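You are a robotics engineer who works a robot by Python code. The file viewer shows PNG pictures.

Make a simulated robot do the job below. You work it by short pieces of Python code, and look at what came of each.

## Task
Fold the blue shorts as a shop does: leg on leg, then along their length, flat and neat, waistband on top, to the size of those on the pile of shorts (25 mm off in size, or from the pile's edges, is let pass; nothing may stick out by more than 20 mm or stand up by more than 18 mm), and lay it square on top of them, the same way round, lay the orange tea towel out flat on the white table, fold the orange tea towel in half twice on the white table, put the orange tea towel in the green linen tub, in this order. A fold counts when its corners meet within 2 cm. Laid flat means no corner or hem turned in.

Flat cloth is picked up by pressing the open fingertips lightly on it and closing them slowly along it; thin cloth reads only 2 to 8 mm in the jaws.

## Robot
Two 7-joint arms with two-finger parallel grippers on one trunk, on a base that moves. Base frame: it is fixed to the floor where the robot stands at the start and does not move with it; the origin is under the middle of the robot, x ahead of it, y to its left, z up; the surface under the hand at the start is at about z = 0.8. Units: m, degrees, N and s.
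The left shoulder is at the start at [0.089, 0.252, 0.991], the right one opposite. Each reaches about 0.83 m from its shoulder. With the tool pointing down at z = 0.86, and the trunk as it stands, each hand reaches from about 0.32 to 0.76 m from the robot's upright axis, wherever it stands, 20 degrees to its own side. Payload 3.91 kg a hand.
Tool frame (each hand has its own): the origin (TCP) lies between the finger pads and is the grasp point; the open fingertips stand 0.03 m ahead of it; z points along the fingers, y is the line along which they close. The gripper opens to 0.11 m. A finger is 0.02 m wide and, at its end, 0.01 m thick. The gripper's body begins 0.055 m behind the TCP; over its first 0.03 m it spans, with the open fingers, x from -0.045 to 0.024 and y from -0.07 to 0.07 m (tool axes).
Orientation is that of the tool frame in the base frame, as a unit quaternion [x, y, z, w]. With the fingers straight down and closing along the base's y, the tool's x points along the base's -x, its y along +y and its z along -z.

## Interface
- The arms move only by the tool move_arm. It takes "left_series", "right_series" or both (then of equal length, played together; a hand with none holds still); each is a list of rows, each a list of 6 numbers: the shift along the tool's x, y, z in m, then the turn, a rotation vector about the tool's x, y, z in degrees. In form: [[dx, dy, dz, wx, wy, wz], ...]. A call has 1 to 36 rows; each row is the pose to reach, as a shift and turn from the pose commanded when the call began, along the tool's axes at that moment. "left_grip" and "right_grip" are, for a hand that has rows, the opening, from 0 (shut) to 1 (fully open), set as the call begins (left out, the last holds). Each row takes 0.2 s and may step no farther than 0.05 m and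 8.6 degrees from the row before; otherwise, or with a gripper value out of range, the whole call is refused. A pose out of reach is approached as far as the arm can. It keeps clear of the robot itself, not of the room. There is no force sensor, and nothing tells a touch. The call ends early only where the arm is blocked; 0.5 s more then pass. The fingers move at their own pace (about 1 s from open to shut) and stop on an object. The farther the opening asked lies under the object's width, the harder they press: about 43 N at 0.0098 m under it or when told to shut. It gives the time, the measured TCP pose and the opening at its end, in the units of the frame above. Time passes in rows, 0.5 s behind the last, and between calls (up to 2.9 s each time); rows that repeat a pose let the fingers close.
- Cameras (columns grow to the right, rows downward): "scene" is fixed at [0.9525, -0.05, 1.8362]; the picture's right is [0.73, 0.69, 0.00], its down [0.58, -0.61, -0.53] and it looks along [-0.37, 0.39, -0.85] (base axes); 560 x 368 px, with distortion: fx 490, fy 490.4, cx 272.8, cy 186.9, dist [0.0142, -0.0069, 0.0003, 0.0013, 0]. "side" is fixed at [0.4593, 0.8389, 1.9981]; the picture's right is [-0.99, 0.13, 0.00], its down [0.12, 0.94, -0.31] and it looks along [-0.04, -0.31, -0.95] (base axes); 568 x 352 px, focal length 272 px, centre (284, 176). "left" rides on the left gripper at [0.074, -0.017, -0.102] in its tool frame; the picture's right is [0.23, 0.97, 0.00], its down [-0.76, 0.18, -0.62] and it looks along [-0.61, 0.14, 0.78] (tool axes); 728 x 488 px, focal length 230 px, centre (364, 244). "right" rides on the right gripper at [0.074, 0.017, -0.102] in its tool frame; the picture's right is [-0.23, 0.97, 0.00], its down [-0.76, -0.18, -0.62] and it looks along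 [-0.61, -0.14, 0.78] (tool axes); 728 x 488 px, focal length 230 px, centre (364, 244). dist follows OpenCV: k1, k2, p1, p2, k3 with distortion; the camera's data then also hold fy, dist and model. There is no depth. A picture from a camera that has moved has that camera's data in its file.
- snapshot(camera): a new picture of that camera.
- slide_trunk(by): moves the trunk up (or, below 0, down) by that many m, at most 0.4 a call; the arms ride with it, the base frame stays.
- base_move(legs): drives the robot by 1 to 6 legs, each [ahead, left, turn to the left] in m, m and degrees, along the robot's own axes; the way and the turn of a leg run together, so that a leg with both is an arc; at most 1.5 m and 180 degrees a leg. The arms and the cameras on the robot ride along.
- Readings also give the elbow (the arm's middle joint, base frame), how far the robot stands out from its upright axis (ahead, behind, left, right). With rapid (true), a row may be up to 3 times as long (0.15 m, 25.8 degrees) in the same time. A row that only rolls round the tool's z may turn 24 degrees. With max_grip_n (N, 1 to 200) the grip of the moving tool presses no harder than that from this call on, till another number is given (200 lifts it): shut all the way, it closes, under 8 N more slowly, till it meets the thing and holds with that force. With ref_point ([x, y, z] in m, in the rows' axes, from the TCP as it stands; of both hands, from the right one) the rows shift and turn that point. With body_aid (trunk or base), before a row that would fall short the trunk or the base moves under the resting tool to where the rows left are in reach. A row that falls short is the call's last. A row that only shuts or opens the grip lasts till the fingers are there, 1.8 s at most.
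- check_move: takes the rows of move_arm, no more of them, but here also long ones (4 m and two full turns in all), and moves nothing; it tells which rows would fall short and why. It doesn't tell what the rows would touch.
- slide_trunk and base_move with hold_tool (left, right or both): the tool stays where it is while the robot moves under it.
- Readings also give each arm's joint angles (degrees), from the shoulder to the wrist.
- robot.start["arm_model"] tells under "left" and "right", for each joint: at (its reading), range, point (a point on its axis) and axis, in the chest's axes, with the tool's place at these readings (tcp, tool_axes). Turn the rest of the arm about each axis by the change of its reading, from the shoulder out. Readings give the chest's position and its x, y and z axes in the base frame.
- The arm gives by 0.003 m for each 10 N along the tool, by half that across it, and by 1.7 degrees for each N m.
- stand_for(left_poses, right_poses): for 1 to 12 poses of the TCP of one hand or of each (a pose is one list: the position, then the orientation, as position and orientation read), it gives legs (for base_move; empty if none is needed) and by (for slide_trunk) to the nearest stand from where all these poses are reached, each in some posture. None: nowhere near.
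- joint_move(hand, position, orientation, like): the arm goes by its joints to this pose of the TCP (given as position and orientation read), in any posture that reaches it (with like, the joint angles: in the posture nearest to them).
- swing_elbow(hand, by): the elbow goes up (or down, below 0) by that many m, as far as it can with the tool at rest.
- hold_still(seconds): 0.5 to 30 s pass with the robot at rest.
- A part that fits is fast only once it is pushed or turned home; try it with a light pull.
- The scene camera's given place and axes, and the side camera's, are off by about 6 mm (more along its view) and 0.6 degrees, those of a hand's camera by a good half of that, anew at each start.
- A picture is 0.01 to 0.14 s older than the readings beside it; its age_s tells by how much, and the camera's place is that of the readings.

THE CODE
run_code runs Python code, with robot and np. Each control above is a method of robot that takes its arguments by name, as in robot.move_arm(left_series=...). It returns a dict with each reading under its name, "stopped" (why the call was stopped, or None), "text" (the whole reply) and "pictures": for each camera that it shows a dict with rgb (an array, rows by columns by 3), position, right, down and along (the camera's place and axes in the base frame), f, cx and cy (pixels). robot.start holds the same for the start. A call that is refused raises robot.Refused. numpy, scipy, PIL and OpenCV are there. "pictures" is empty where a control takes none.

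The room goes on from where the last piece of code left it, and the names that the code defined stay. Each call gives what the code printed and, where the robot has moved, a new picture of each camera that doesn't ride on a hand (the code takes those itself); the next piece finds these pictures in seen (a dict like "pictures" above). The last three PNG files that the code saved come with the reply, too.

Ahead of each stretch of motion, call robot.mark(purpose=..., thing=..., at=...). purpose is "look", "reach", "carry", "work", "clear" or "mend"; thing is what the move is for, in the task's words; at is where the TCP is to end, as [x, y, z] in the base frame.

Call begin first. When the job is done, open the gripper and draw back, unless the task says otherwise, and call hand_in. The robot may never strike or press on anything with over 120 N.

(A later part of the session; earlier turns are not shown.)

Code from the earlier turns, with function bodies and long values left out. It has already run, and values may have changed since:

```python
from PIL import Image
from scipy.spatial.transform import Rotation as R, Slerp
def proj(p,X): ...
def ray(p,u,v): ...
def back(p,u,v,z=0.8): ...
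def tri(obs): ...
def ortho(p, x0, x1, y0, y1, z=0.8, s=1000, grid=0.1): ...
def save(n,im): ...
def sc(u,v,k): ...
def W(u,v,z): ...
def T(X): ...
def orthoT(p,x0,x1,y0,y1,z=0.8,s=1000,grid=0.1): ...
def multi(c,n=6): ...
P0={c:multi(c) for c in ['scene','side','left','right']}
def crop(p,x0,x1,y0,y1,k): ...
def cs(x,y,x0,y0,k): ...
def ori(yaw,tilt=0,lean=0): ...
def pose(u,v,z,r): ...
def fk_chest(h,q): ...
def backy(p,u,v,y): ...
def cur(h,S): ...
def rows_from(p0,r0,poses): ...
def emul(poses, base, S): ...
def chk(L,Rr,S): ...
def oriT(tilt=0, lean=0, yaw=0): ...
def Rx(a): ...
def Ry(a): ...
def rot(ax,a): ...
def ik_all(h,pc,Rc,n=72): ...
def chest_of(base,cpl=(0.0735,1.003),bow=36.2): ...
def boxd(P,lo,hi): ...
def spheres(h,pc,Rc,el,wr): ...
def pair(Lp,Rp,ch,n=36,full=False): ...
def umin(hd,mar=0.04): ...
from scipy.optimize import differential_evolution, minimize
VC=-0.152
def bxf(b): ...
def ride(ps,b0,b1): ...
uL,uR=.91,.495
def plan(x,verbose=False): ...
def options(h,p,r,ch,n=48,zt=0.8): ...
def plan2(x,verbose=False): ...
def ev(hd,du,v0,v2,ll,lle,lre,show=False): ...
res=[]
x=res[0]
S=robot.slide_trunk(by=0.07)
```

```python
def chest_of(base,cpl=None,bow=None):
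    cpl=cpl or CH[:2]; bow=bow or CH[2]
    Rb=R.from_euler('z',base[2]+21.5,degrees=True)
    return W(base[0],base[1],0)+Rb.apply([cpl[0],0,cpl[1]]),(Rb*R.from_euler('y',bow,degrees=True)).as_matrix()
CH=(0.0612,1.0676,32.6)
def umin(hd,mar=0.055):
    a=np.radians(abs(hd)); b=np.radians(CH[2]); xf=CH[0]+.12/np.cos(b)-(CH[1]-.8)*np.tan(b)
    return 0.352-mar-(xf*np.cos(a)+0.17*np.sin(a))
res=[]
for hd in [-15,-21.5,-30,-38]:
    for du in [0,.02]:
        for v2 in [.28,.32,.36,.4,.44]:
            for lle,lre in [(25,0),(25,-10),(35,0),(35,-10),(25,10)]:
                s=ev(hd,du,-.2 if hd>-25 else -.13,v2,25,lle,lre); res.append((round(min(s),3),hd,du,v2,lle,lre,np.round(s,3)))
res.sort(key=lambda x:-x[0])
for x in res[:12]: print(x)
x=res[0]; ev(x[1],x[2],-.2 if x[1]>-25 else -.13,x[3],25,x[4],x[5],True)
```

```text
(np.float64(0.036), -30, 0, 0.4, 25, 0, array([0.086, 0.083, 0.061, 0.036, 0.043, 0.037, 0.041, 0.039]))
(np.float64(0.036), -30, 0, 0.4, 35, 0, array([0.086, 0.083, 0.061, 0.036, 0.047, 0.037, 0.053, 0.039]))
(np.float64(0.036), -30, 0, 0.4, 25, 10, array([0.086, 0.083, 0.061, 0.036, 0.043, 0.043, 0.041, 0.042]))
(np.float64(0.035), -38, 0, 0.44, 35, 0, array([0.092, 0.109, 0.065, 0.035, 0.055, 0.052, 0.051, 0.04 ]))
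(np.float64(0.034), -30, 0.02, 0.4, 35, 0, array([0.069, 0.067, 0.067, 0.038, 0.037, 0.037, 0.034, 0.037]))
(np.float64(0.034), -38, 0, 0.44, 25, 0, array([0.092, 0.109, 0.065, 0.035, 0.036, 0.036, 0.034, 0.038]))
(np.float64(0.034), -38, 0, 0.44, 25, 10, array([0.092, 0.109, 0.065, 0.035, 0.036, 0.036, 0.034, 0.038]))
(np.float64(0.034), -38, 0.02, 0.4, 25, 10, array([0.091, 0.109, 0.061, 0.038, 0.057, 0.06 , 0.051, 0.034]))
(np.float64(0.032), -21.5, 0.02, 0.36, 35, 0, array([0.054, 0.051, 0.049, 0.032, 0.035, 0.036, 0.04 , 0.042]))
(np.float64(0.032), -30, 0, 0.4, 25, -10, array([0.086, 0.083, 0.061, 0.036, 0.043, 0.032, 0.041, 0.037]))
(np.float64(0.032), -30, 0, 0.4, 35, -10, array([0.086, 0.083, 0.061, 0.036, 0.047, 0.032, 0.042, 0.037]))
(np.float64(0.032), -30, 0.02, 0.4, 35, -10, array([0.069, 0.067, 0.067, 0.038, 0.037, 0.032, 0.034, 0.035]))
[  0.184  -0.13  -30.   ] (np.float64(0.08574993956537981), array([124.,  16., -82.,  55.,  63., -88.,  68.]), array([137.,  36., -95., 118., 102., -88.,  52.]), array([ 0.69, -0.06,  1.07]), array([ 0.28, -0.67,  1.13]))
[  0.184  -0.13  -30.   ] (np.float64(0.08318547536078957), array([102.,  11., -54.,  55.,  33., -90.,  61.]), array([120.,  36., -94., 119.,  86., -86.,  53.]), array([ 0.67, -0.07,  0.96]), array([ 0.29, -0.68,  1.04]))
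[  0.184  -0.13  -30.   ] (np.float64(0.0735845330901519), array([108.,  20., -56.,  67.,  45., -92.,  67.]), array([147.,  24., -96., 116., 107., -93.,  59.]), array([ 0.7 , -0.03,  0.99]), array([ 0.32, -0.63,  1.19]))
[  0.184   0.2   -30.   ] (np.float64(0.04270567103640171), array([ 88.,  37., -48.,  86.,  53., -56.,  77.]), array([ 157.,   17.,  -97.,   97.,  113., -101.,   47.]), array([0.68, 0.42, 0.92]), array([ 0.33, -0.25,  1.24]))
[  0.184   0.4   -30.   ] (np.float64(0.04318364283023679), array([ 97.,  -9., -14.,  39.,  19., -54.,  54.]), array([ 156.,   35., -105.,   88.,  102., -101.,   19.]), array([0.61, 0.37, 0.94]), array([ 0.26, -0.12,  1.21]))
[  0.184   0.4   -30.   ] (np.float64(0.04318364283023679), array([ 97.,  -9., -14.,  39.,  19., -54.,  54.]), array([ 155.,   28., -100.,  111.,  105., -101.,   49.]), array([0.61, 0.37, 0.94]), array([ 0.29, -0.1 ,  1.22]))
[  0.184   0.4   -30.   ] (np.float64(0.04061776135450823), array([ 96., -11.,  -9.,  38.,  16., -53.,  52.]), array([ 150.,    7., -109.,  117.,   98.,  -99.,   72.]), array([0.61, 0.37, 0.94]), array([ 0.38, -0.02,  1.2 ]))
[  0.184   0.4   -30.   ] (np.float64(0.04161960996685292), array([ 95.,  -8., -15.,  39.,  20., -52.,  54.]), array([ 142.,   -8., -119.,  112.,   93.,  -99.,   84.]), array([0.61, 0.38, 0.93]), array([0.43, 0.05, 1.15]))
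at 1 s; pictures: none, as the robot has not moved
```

```python
def baseT(S):
    x,y,h=S['robot x, y, heading']; t=T([x,y,0]); return np.array([t[0],t[1],h-21.5])
def leg_to(S,b,twist=True):
    x,y,h=S['robot x, y, heading']
    d=R.from_euler('z',-h,degrees=True).apply(W(b[0],b[1],0)-[x,y,0])[:2]; th=np.radians(b[2]+21.5-h)
    if twist and abs(th)>1e-4:
        Vm=np.array([[np.sin(th),-(1-np.cos(th))],[1-np.cos(th),np.sin(th)]])/th; d=np.linalg.solve(Vm,d)
    return [float(d[0]),float(d[1]),float(np.degrees(th))]
def rep(S):
    s='t %.1f stopped %s base %s\n'%(S['time'],S['stopped'],baseT(S).round(3))
    for h in ['left','right']:
        p,r=cur(h,S); s+='%s %s z-ax %s y-ax %s w %.4f q %s el %s\n'%(h,T(p).round(4),T(r.apply([0,0,1])).round(2),T(r.apply([0,1,0])).round(2),S[h+'_grip_width'],S[h+'_joint angles'],T(S[h+'_elbow']).round(2))
    known=['time','left_','right_','trunk travel','robot x','stands out','chest']
    s+=' | '.join(l for l in S['text'].split('\n') if not any(l.startswith(k) for k in known))
    print(s,'chest',S['chest position'][2])
lg=leg_to(S,(0.18,-0.13,-30));print(lg)
S=robot.base_move(legs=[lg]);rep(S);print(S['text'])
```

```text
[0.21874143203012927, -0.03943281166208932, -8.5]
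t 3.5 stopped None base [  0.179  -0.127 -30.3  ]
left [0.6997 0.0538 1.223 ] z-ax [ 0. -0. -1.] y-ax [0.51 0.86 0.  ] w 0.1100 q [36.6, 129.5, 26.5, 93.5, 135.0, -111.5, 20.4] el [0.51 0.26 1.28]
right [ 0.5701 -0.3118  1.1406] z-ax [ 0.  0. -1.] y-ax [0.5  0.87 0.  ] w 0.1100 q [144.3, 1.3, -67.5, 79.1, -71.0, 115.1, -93.8] el [ 0.39 -0.52  1.19]
 chest 1.0676
time: 3.5
left_position: [0.6313, 0.3065, 1.223]
left_orientation: [0.08, 0.997, 0.0, 0.001]
left_grip_width: 0.11
left_joint angles: [36.6, 129.5, 26.5, 93.5, 135.0, -111.5, 20.4]
left_elbow: [0.3782, 0.425, 1.2801]
right_position: [0.6447, -0.0812, 1.1406]
right_orientation: [0.074, 0.997, 0.001, 0.0]
right_grip_width: 0.11
right_joint angles: [144.3, 1.3, -67.5, 79.1, -71.0, 115.1, -93.8]
right_elbow: [0.5579, -0.3429, 1.1909]
trunk travel left (down, up): [-0.319, 0.195]
robot x, y, heading: [0.2128, -0.0528, -8.8]
stands out: [0.48, 0.31, 0.58, 0.32]
chest position: [0.2751, -0.0647, 1.0676]
chest axes: [[0.8326, -0.1285, -0.5387], [0.1526, 0.9883, 0.0], [0.5324, -0.0822, 0.8425]]
at 3 s; pictures: scene, side
```

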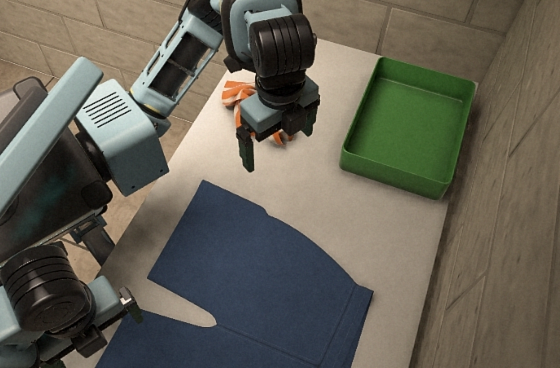

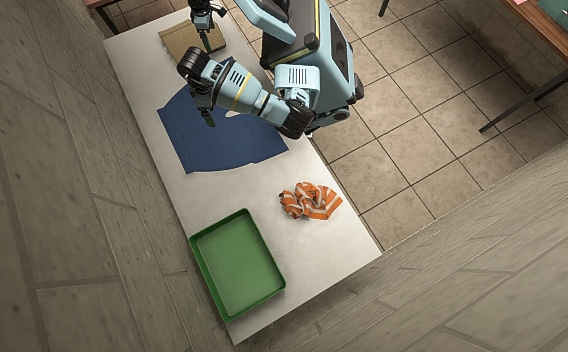

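```python
P1={c:multi(c,3) for c in ['left','right']}
save('a.png',orthoT(P1['left'],0.3,1.1,-0.9,0.4,z=0.803,s=1100))
save('b.png',orthoT(P1['right'],0.3,1.1,-0.9,0.4,z=0.803,s=1100))
save('c.png',np.array(Image.fromarray(P1['right']['rgb']).resize((1456,976),Image.LANCZOS)))
```

```text
at 3 s; pictures: a.png, b.png, c.png
```

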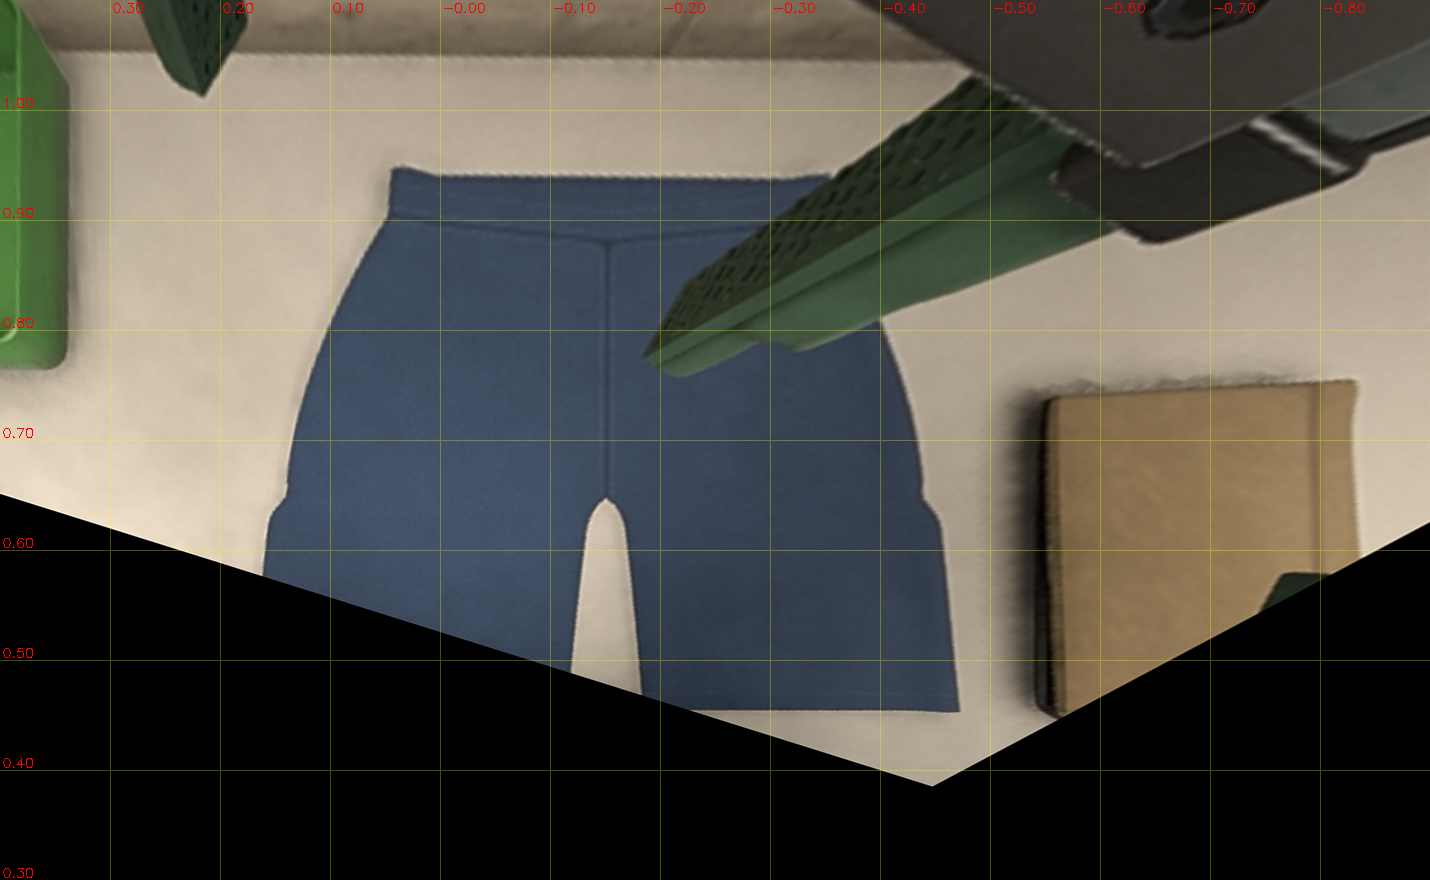

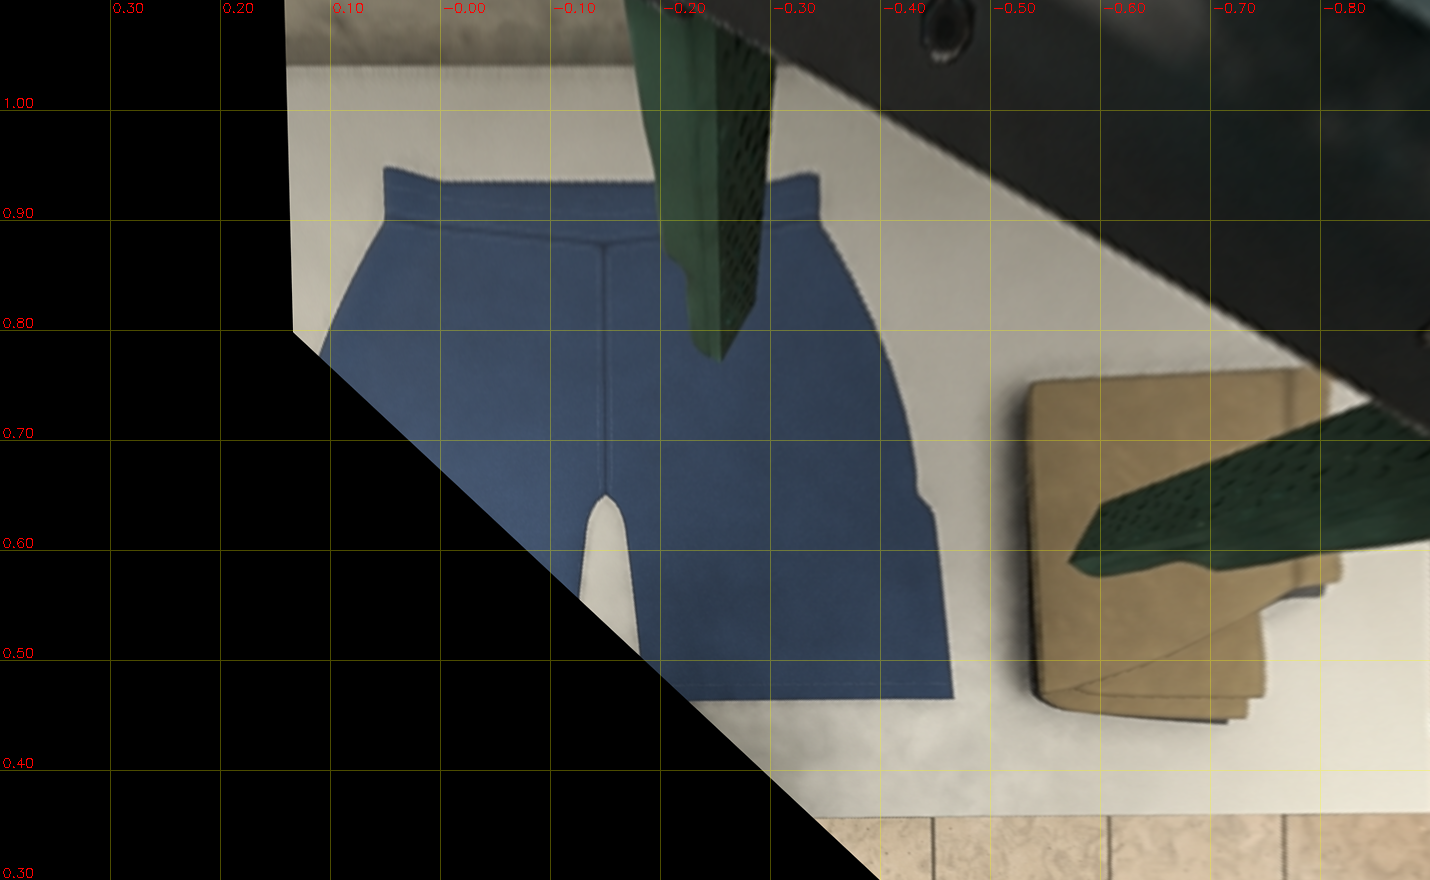

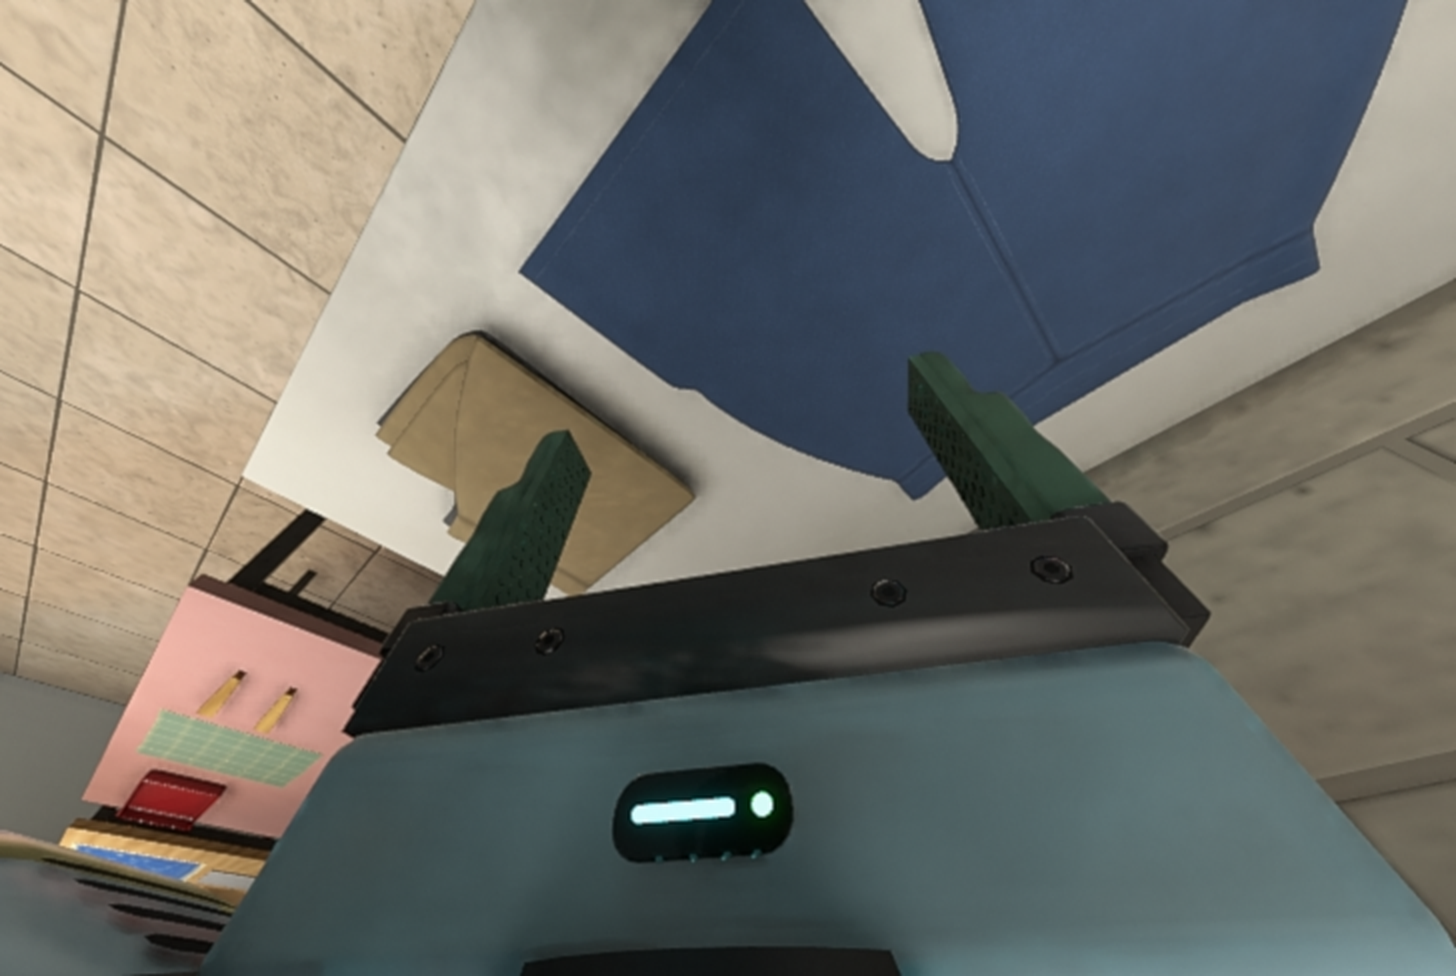

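```python
from scipy.interpolate import PchipInterpolator
CMD={}
def sync(hs=('left','right')):
    for h in hs: CMD[h]=cur(h,S)
sync()
def densify(start,wps):
    ps=np.array([start[0]]+[w[0] for w in wps]); rs=[start[1]]+[w[1] for w in wps]
    return ps,rs
def path(paths,step=0.04,astep=7.0,ease=True,end_step=None):
    """paths: {hand:[(p,r),...]} the same count of waypoints; returns {hand:[(p,r)...]} sampled rows"""
    D={h:densify(CMD[h],w) for h,w in paths.items()}
    n=len(next(iter(D.values()))[0]); seg=np.zeros(n-1)
    for h,(ps,rs) in D.items():
        assert len(ps)==n
        seg=np.maximum(seg,np.maximum(np.linalg.norm(np.diff(ps,axis=0),axis=1)/step,[np.degrees((rs[i].inv()*rs[i+1]).magnitude())/astep for i in range(n-1)]))
    seg=np.maximum(seg,1e-3); kn=np.r_[0,np.cumsum(seg)]
    N=max(1,int(np.ceil(kn[-1]+(1 if ease and kn[-1]>1.5 else 0))))
    while True:
        w=np.ones(N)
        if ease and N>=3: w[0]=.55;w[-1]=.45
        ts=np.minimum(np.cumsum(w)/w.sum()*kn[-1],kn[-1]); out={};ok=True
        for h,(ps,rs) in D.items():
            pp=PchipInterpolator(kn,ps)(ts) if n>2 else ps[0]+np.outer(ts/kn[-1],ps[1]-ps[0])
            rr=Slerp(kn,R.concatenate(rs))(ts); out[h]=[(pp[i],rr[i]) for i in range(N)]
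            prev=CMD[h]
            for x in out[h]:
                if np.linalg.norm(x[0]-prev[0])>0.0495 or np.degrees((prev[1].inv()*x[1]).magnitude())>8.4: ok=False
                prev=x
        if ok: return out
        N+=1
def rowsof(o): return {h+'_series':[[float(a) for a in r] for r in rows_from(*CMD[h],v)] for h,v in o.items()}
def check(paths,**k):
    o=path(paths,**k); N=len(next(iter(o.values())))
    if N>36: o={h:[v[i] for i in np.linspace(0,N-1,36).round().astype(int)] for h,v in o.items()}
    print(N,robot.check_move(**rowsof(o))['text'])
def play(o,lg=None,rg=None,quiet=False,**kw):
    global S
    N=len(next(iter(o.values())))
    for i in range(0,N,36):
        oo={h:v[i:i+36] for h,v in o.items()}; a=rowsof(oo)
        if lg is not None: a['left_grip']=lg
        if rg is not None: a['right_grip']=rg
        S=robot.move_arm(**a,**kw)
        short=S['stopped'] or 'short' in S['text']
        if short: print('!!',S['text']); sync(o.keys()); return False
        for h in oo: CMD[h]=oo[h][-1]
    if not quiet:
        rep(S); print('err mm',{h:(T(cur(h,S)[0]-CMD[h][0])*1000).round(1) for h in o},N,'rows')
    return True
def go(L=None,Rr=None,lg=None,rg=None,step=0.04,astep=7.0,quiet=False,**kw):
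    p={}
    if L: p['left']=L
    if Rr: p['right']=Rr
    return play(path(p,step,astep),lg,rg,quiet,**kw)
def chS(): return np.array(S['chest position']),np.array(S['chest axes']).T
def jpath(h,q0,q1,n=9):
    c,Rch=chS()
    for t in np.linspace(0,1,n):
        q=np.array(q0)*(1-t)+np.array(q1)*t; p,Rm,pts,_=fk_chest(h,q)
        print(round(t,2),'tcp',T(c+Rch@p).round(2),'wr',T(c+Rch@pts[5]).round(2),'el',T(c+Rch@pts[3]).round(2))
def tip(u,v,z,r): return (W(u,v,z)-r.apply([0,0,.03]),r)
Lpre=tip(.915,-.335,.90,oriT(0,20)); Rpre=tip(.495,-.452,.90,oriT(0,0))
print(pair(Lpre,Rpre,chS(),72,True))
print(pair(tip(.915,-.335,.8,oriT(0,20)),tip(.495,-.452,.8,oriT(0,0)),chS(),72,True))
jpath('left',S['left_joint angles'],[122,14,-78,52,60,-88,68])
check({'right':[Rpre,tip(.495,-.452,.8,oriT())]})
```

```text
(np.float64(0.0795170526027249), array([123.,  14., -78.,  50.,  64., -90.,  64.]), array([136.,  35., -94., 117., 102., -88.,  51.]), array([ 0.69, -0.07,  1.06]), array([ 0.28, -0.67,  1.12]))
(np.float64(0.07949076286213508), array([104.,  11., -55.,  50.,  38., -90.,  59.]), array([115.,  35., -88., 118.,  83., -91.,  52.]), array([ 0.67, -0.08,  0.97]), array([ 0.28, -0.68,  1.02]))
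0.0 tcp [0.7  0.05 1.22] wr [0.7  0.05 1.41] el [0.51 0.26 1.28]
0.12 tcp [0.76 0.14 1.17] wr [0.75 0.18 1.36] el [0.52 0.31 1.21]
0.25 tcp [0.81 0.18 1.09] wr [0.8  0.25 1.27] el [0.54 0.33 1.13]
0.38 tcp [0.86 0.17 0.99] wr [0.86 0.25 1.16] el [0.58 0.31 1.05]
0.5 tcp [0.89 0.1  0.91] wr [0.91 0.18 1.08] el [0.62 0.27 1.  ]
0.62 tcp [ 0.92 -0.01  0.86] wr [0.94 0.07 1.03] el [0.66 0.19 0.97]
0.75 tcp [ 0.93 -0.13  0.84] wr [ 0.94 -0.08  1.03] el [0.69 0.1  0.98]
0.88 tcp [ 0.92 -0.24  0.87] wr [ 0.9  -0.22  1.06] el [0.7  0.01 1.01]
1.0 tcp [ 0.91 -0.35  0.93] wr [ 0.83 -0.34  1.1 ] el [ 0.69 -0.07  1.06]
11 every row is in reach
at 3 s; pictures: scene, side
```

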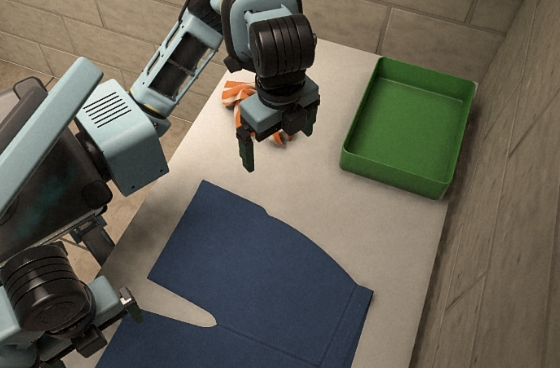

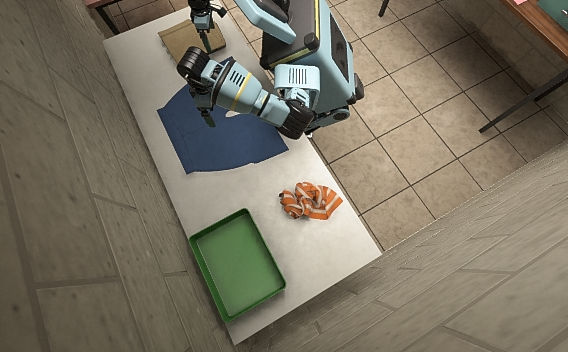

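```python
def best(h,p,r,like=None,wm=1.0):
    a=options(h,p,r,chS(),120)
    s=np.minimum(a['m']/300,a['clear'])
    if like is not None: s=np.minimum(s,0.08)*wm-np.abs(a['q']-like).sum(1)/5000
    i=s.argmax(); return a['q'][i].round(1),a['m'][i].round(),a['clear'][i].round(3)
for tgt in [(W(.80,-.02,1.02),oriT(0,10,-15)),(W(.83,-.15,1.02),oriT(0,15,-10)),(W(.78,.08,1.0),oriT(0,10,-25))]:
    q,m,c=best('left',*tgt,like=[120,50,-70,85,80,-95,60]); print(q,m,c); jpath('left',S['left_joint angles'],q,7)
```

```text
[ 153.1   71.1 -100.2  107.8   97.2  -98.6   51.5] 16.0 0.135
0.0 tcp [0.7  0.05 1.22] wr [0.7  0.05 1.41] el [0.51 0.26 1.28]
0.17 tcp [0.72 0.14 1.18] wr [0.71 0.17 1.37] el [0.48 0.32 1.22]
0.33 tcp [0.73 0.18 1.11] wr [0.73 0.22 1.29] el [0.49 0.35 1.15]
0.5 tcp [0.76 0.15 1.05] wr [0.76 0.21 1.23] el [0.52 0.35 1.1 ]
0.67 tcp [0.78 0.1  1.01] wr [0.79 0.15 1.19] el [0.56 0.32 1.07]
0.83 tcp [0.79 0.03 1.  ] wr [0.79 0.07 1.19] el [0.61 0.29 1.08]
1.0 tcp [ 0.8  -0.02  1.02] wr [ 0.77 -0.01  1.21] el [0.63 0.25 1.12]
[147.   50.5 -98.7  96.1  92.8 -92.2  64.6] 23.0 0.112
0.0 tcp [0.7  0.05 1.22] wr [0.7  0.05 1.41] el [0.51 0.26 1.28]
0.17 tcp [0.73 0.14 1.17] wr [0.73 0.18 1.35] el [0.5  0.32 1.21]
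0.33 tcp [0.77 0.16 1.08] wr [0.77 0.22 1.26] el [0.52 0.34 1.13]
0.5 tcp [0.8  0.11 1.02] wr [0.81 0.18 1.19] el [0.57 0.32 1.07]
0.67 tcp [0.82 0.01 0.98] wr [0.84 0.08 1.16] el [0.62 0.27 1.05]
0.83 tcp [ 0.83 -0.08  0.99] wr [ 0.82 -0.04  1.17] el [0.67 0.21 1.08]
1.0 tcp [ 0.83 -0.15  1.02] wr [ 0.78 -0.14  1.2 ] el [0.68 0.15 1.15]
[ 45.2 102.4   1.9 113.7 102.3 -89.5  28.7] 25.0 0.144
0.0 tcp [0.7  0.05 1.22] wr [0.7  0.05 1.41] el [0.51 0.26 1.28]
0.17 tcp [0.72 0.07 1.19] wr [0.72 0.07 1.38] el [0.52 0.27 1.26]
0.33 tcp [0.74 0.08 1.15] wr [0.73 0.09 1.34] el [0.52 0.29 1.24]
0.5 tcp [0.75 0.09 1.11] wr [0.74 0.09 1.3 ] el [0.53 0.3  1.21]
0.67 tcp [0.77 0.09 1.07] wr [0.75 0.1  1.26] el [0.54 0.31 1.19]
0.83 tcp [0.78 0.09 1.04] wr [0.75 0.1  1.22] el [0.54 0.32 1.16]
1.0 tcp [0.78 0.08 1.  ] wr [0.75 0.09 1.19] el [0.55 0.32 1.13]
at 3 s; pictures: none, as the robot has not moved
```

```python
def jm(h,p,r,like):
    global S
    S=robot.joint_move(hand=h,position=[float(x) for x in p],orientation=[float(x) for x in r.as_quat()],like=[float(x) for x in like]); rep(S); CMD[h]=(p,r)
robot.mark(purpose='reach',thing='blue shorts',at=list(W(.915,-.335,.83)))
jm('left',W(.83,-.15,1.02),oriT(0,15,-10),[140,48,-90,96,85,-93,65])
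check({'left':[Lpre,tip(.915,-.335,.8,oriT(0,20))],'right':[Rpre,tip(.495,-.452,.8,oriT())]})
```

```text
t 8.1 stopped None base [  0.179  -0.127 -30.3  ]
left [ 0.8305 -0.151   1.0202] z-ax [ 0.26 -0.05 -0.97] y-ax [ 0.17  0.99 -0.  ] w 0.1100 q [144.5, 50.6, -95.0, 95.9, 91.2, -94.1, 64.8] el [0.68 0.14 1.14]
right [ 0.5698 -0.3118  1.141 ] z-ax [ 0.  0. -1.] y-ax [0.5  0.87 0.  ] w 0.1100 q [145.1, 1.5, -68.2, 78.8, -70.3, 114.6, -94.1] el [ 0.39 -0.52  1.19]
 chest 1.0662
11 every row is in reach
at 8 s; pictures: scene, side
```

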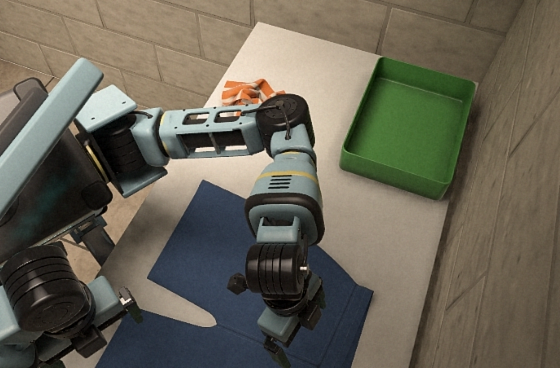

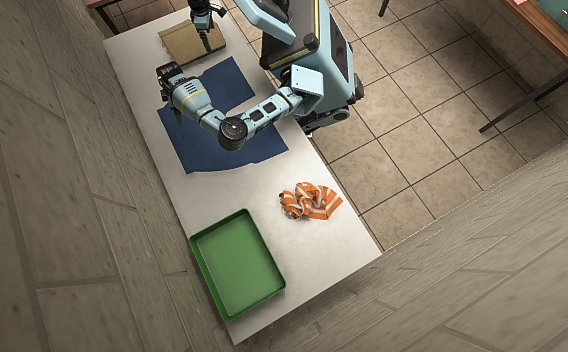

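```python
b0=baseT(S); b1=b0+[0,.33,0]; b2=np.array([b0[0],.40,b0[2]])
seq=[(b0,Lpre,Rpre),(b0,tip(.915,-.335,.8,oriT(0,20)),tip(.495,-.452,.8,oriT())),
(b0,(W(.91,-.32,.92),oriT(10,22)),(W(.50,-.41,.98),oriT(10,0))),
(b1,(W(.91,.035,.86),oriT(45,28)),(W(.55,-.09,1.07),oriT(15,0))),
(b2,(W(.91,.035,.86),oriT(45,28)),(W(.55,-.09,1.07),oriT(15,0))),
(b2,(W(.91,.035,.86),oriT(45,28)),(W(.51,.05,1.03),oriT(20,5))),
(b2,(W(.91,.035,.85),oriT(45,28)),(W(.50,.13,.93),oriT(35,5))),
(b2,(W(.91,.035,.83),oriT(45,28)),(W(.495,.155,.83),oriT(45,5))),
(b2,(W(.88,.10,.90),oriT(45,28)),(W(.495,.21,.89),oriT(45,5)))]
print(chk([emul([L],b,S)[0] for b,L,Rr in seq],[emul([Rr],b,S)[0] for b,L,Rr in seq],S)['text'])
robot.mark(purpose='reach',thing='blue shorts',at=list(W(.915,-.335,.83)))
go([tip(.905,-.31,.91,oriT(0,20)),tip(.915,-.335,.855,oriT(0,20))],[tip(.505,-.44,.93,oriT()),tip(.495,-.452,.855,oriT())],lg=.47,rg=.47)
def hands(n=2):
    return {c:multi(c,n) for c in ['left','right']}
def big(p,k=2): return np.array(Image.fromarray(p['rgb']).resize((int(p['rgb'].shape[1]*k),int(p['rgb'].shape[0]*k)),Image.LANCZOS))
H=hands(); H2=H
save('a.png',np.hstack([H['left']['rgb'],H['right']['rgb']]))
save('b.png',np.hstack([orthoT(H['left'],0.8,1.0,-0.45,-0.22,z=0.803,s=3000,grid=.02),orthoT(H['right'],0.4,0.6,-0.57,-0.34,z=0.803,s=3000,grid=.02)]))
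```

```text
every row is in reach
t 10.4 stopped None base [  0.179  -0.127 -30.3  ]
left [ 0.9049 -0.3353  0.8831] z-ax [ 0.34  0.   -0.94] y-ax [-0.  1.  0.] w 0.0522 q [127.0, 15.0, -99.0, 51.0, 79.6, -78.7, 68.2] el [ 0.69 -0.07  1.08]
right [ 0.4949 -0.4522  0.8849] z-ax [ 0.  0. -1.] y-ax [0. 1. 0.] w 0.0517 q [127.1, 35.5, -91.6, 118.2, -86.3, 88.9, -127.5] el [ 0.28 -0.68  1.08]
left joints allow a turn about the tool's z of: [240.0, -100.0] | right joints allow a turn about the tool's z of: [300.0, -40.0] chest 1.0663
err mm {'left': array([ 0.1, -0.3, -0.1]), 'right': array([-0.1, -0.2, -0.1])} 9 rows
at 10 s; pictures: scene, side, a.png, b.png
```

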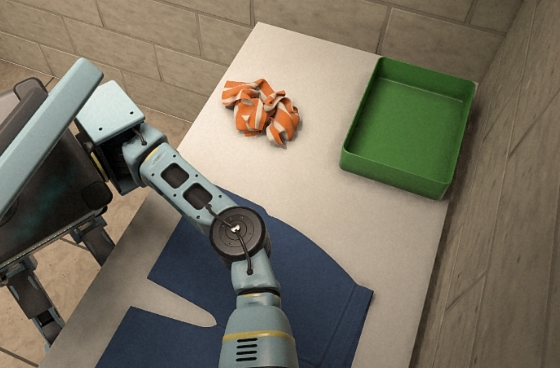

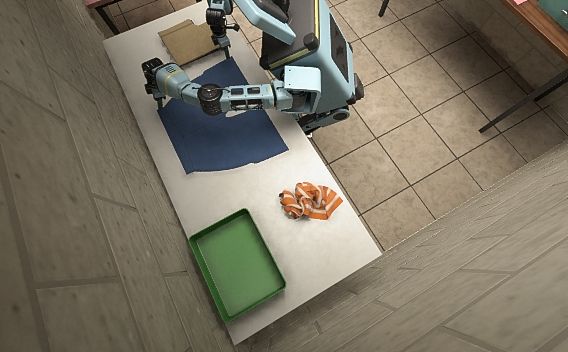

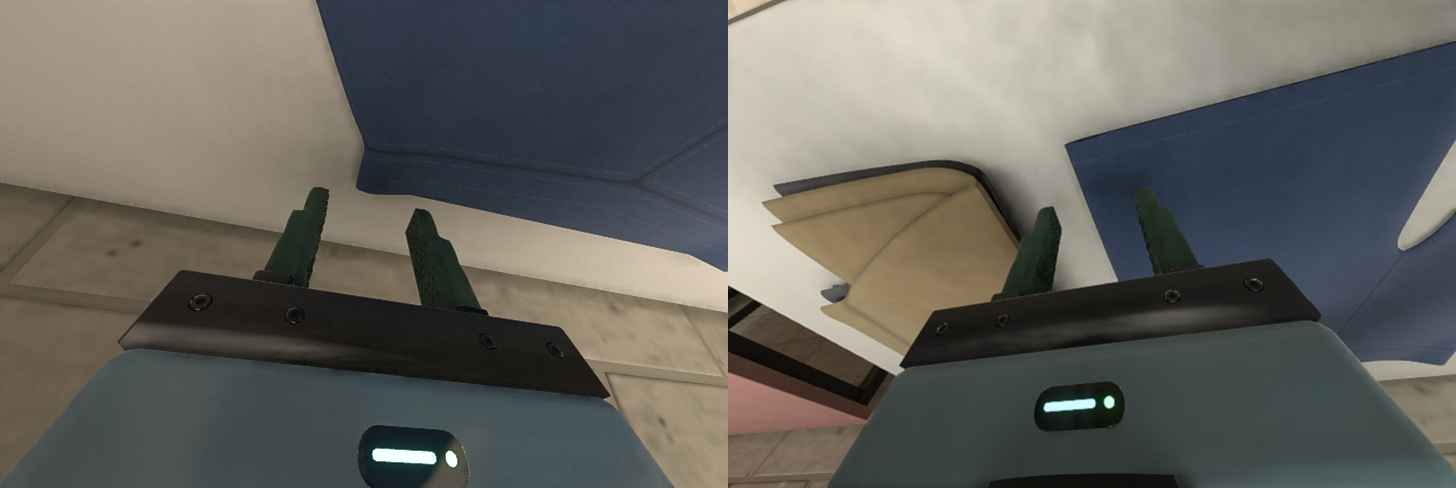

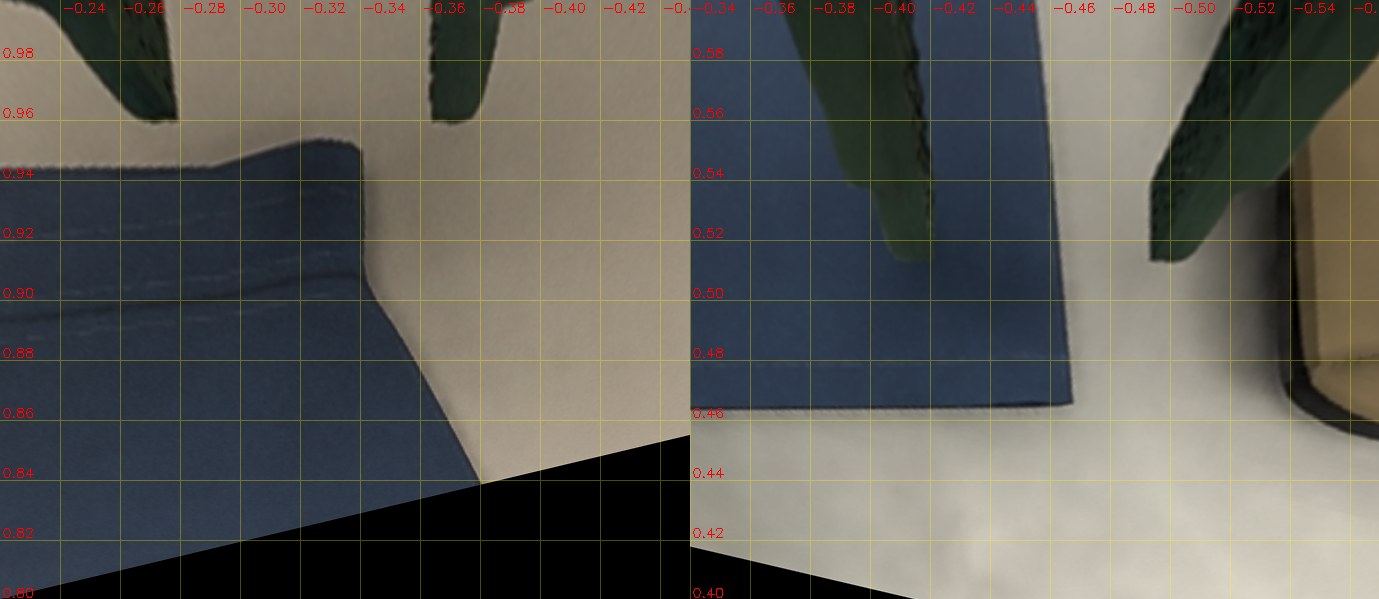

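```python
go([tip(.924,-.323,.825,oriT(0,20)),tip(.924,-.323,.8025,oriT(0,20))],[tip(.492,-.447,.822,oriT()),tip(.492,-.447,.799,oriT())],lg=.42,rg=.42,step=.015)
H=hands()
def cc(p,k=3,x0=264,x1=484,y0=120,y1=300): return crop(p,x0,x1,y0,y1,k)
save('a.png',np.hstack([cc(H['left']),cc(H['right'],x0=244,x1=464)]))
```

```text
t 11.8 stopped None base [  0.179  -0.127 -30.3  ]
left [ 0.9139 -0.323   0.8343] z-ax [ 0.35  0.   -0.94] y-ax [-0.  1.  0.] w 0.0462 q [123.0, 15.8, -101.5, 50.2, 78.6, -73.4, 68.3] el [ 0.69 -0.06  1.05]
right [ 0.4919 -0.447   0.8332] z-ax [ 0.01  0.01 -1.  ] y-ax [0.   1.   0.01] w 0.0456 q [121.6, 35.0, -95.2, 118.7, -93.4, 84.8, -126.3] el [ 0.29 -0.68  1.05]
left joints allow a turn about the tool's z of: [240.0, -100.0] | right joints allow a turn about the tool's z of: [300.0, -40.0] chest 1.0676
err mm {'left': array([ 0.2, -0. ,  3.6]), 'right': array([-0.1,  0. ,  4.2])} 5 rows
at 12 s; pictures: scene, side, a.png
```

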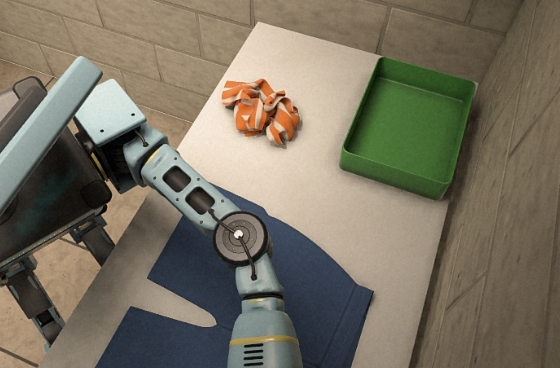

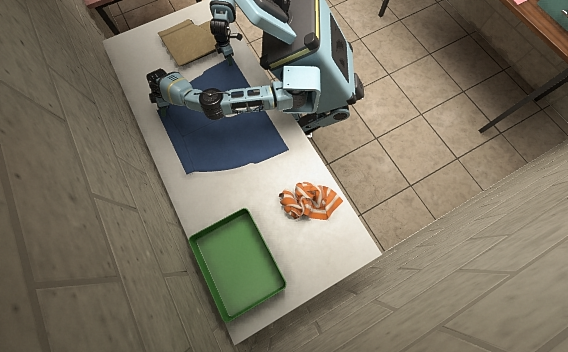

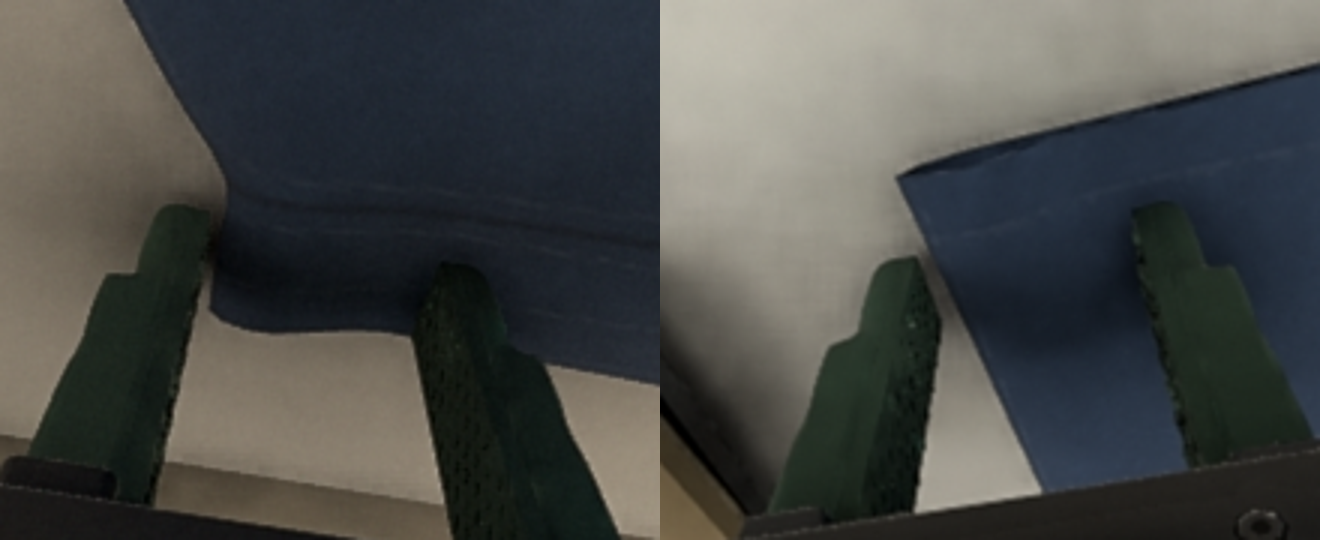

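```python
def grip(lg=None,rg=None,n=1,**kw):
    o={}
    if lg is not None: o['left']=[CMD['left']]*n
    if rg is not None: o['right']=[CMD['right']]*n
    return play(o,lg,rg,quiet=True,**kw)
def hp():
    H=hands(1); return np.hstack([cc(H['left']),cc(H['right'],x0=244,x1=464)])
ims=[]
for g in [.21,0]:
    grip(g,g); ims.append(hp()); print(S['time'],S['left_grip_width'],S['right_grip_width'],[(T(cur(h,S)[0]-CMD[h][0])*1000).round(1) for h in CMD])
save('a.png',np.vstack(ims))
```

```text
12.5 0.0232 0.0214 [array([-0. ,  0.6,  3.5]), array([0.2, 1.7, 4.3])]
17.7 0.006 0.0049 [array([-0.4, -0.2,  3.6]), array([0.4, 1.1, 4.5])]
at 18 s; pictures: scene, side, a.png
```

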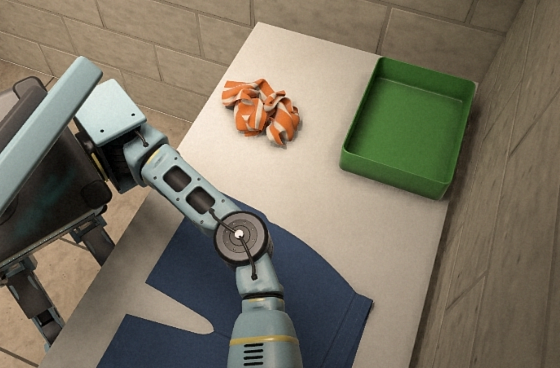

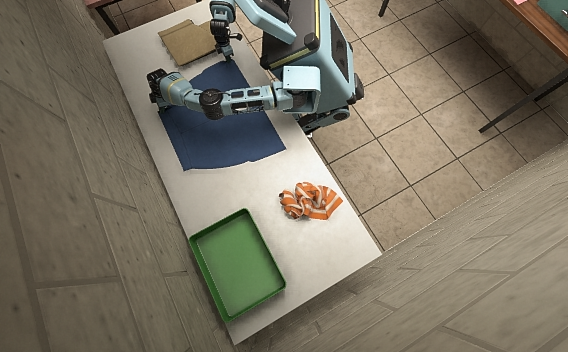

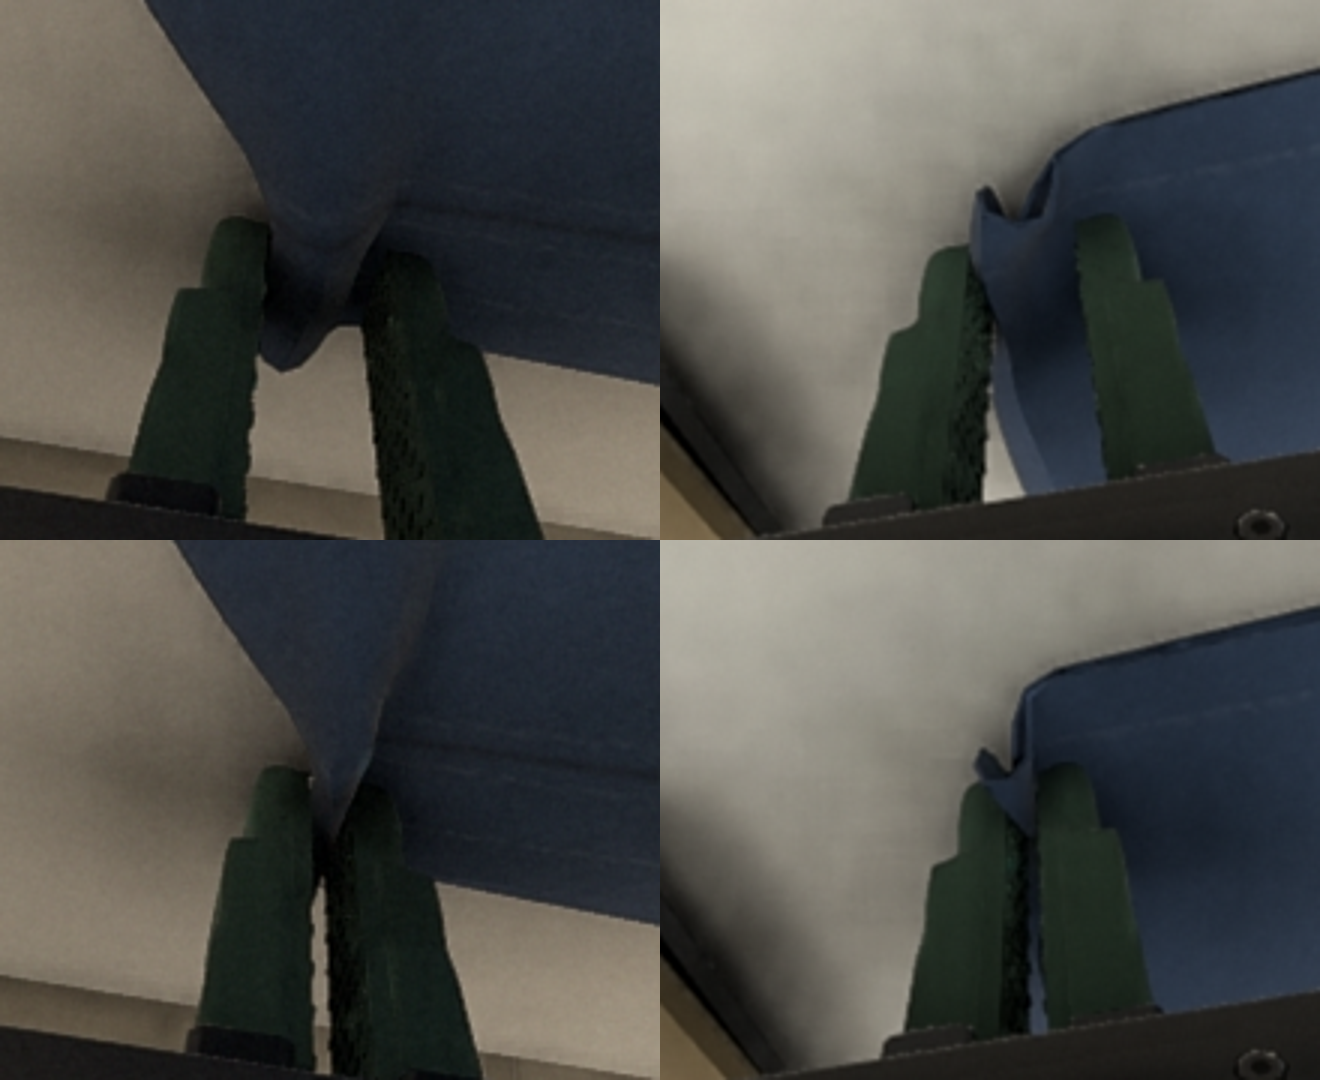

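```python
Q={c:multi(c,3) for c in ['side','scene']}
save('a.png',np.vstack([orthoT(Q['side'],0.4,1.0,-0.55,0.25,z=.803,s=1200,grid=.05),orthoT(Q['scene'],0.4,1.0,-0.55,0.25,z=.803,s=1200,grid=.05)]))
save('b.png',np.vstack([orthoT(P0['side'],0.4,1.0,-0.55,0.25,z=.803,s=1200,grid=.05),orthoT(P0['scene'],0.4,1.0,-0.55,0.25,z=.803,s=1200,grid=.05)]))
```

```text
at 18 s; pictures: a.png, b.png
```

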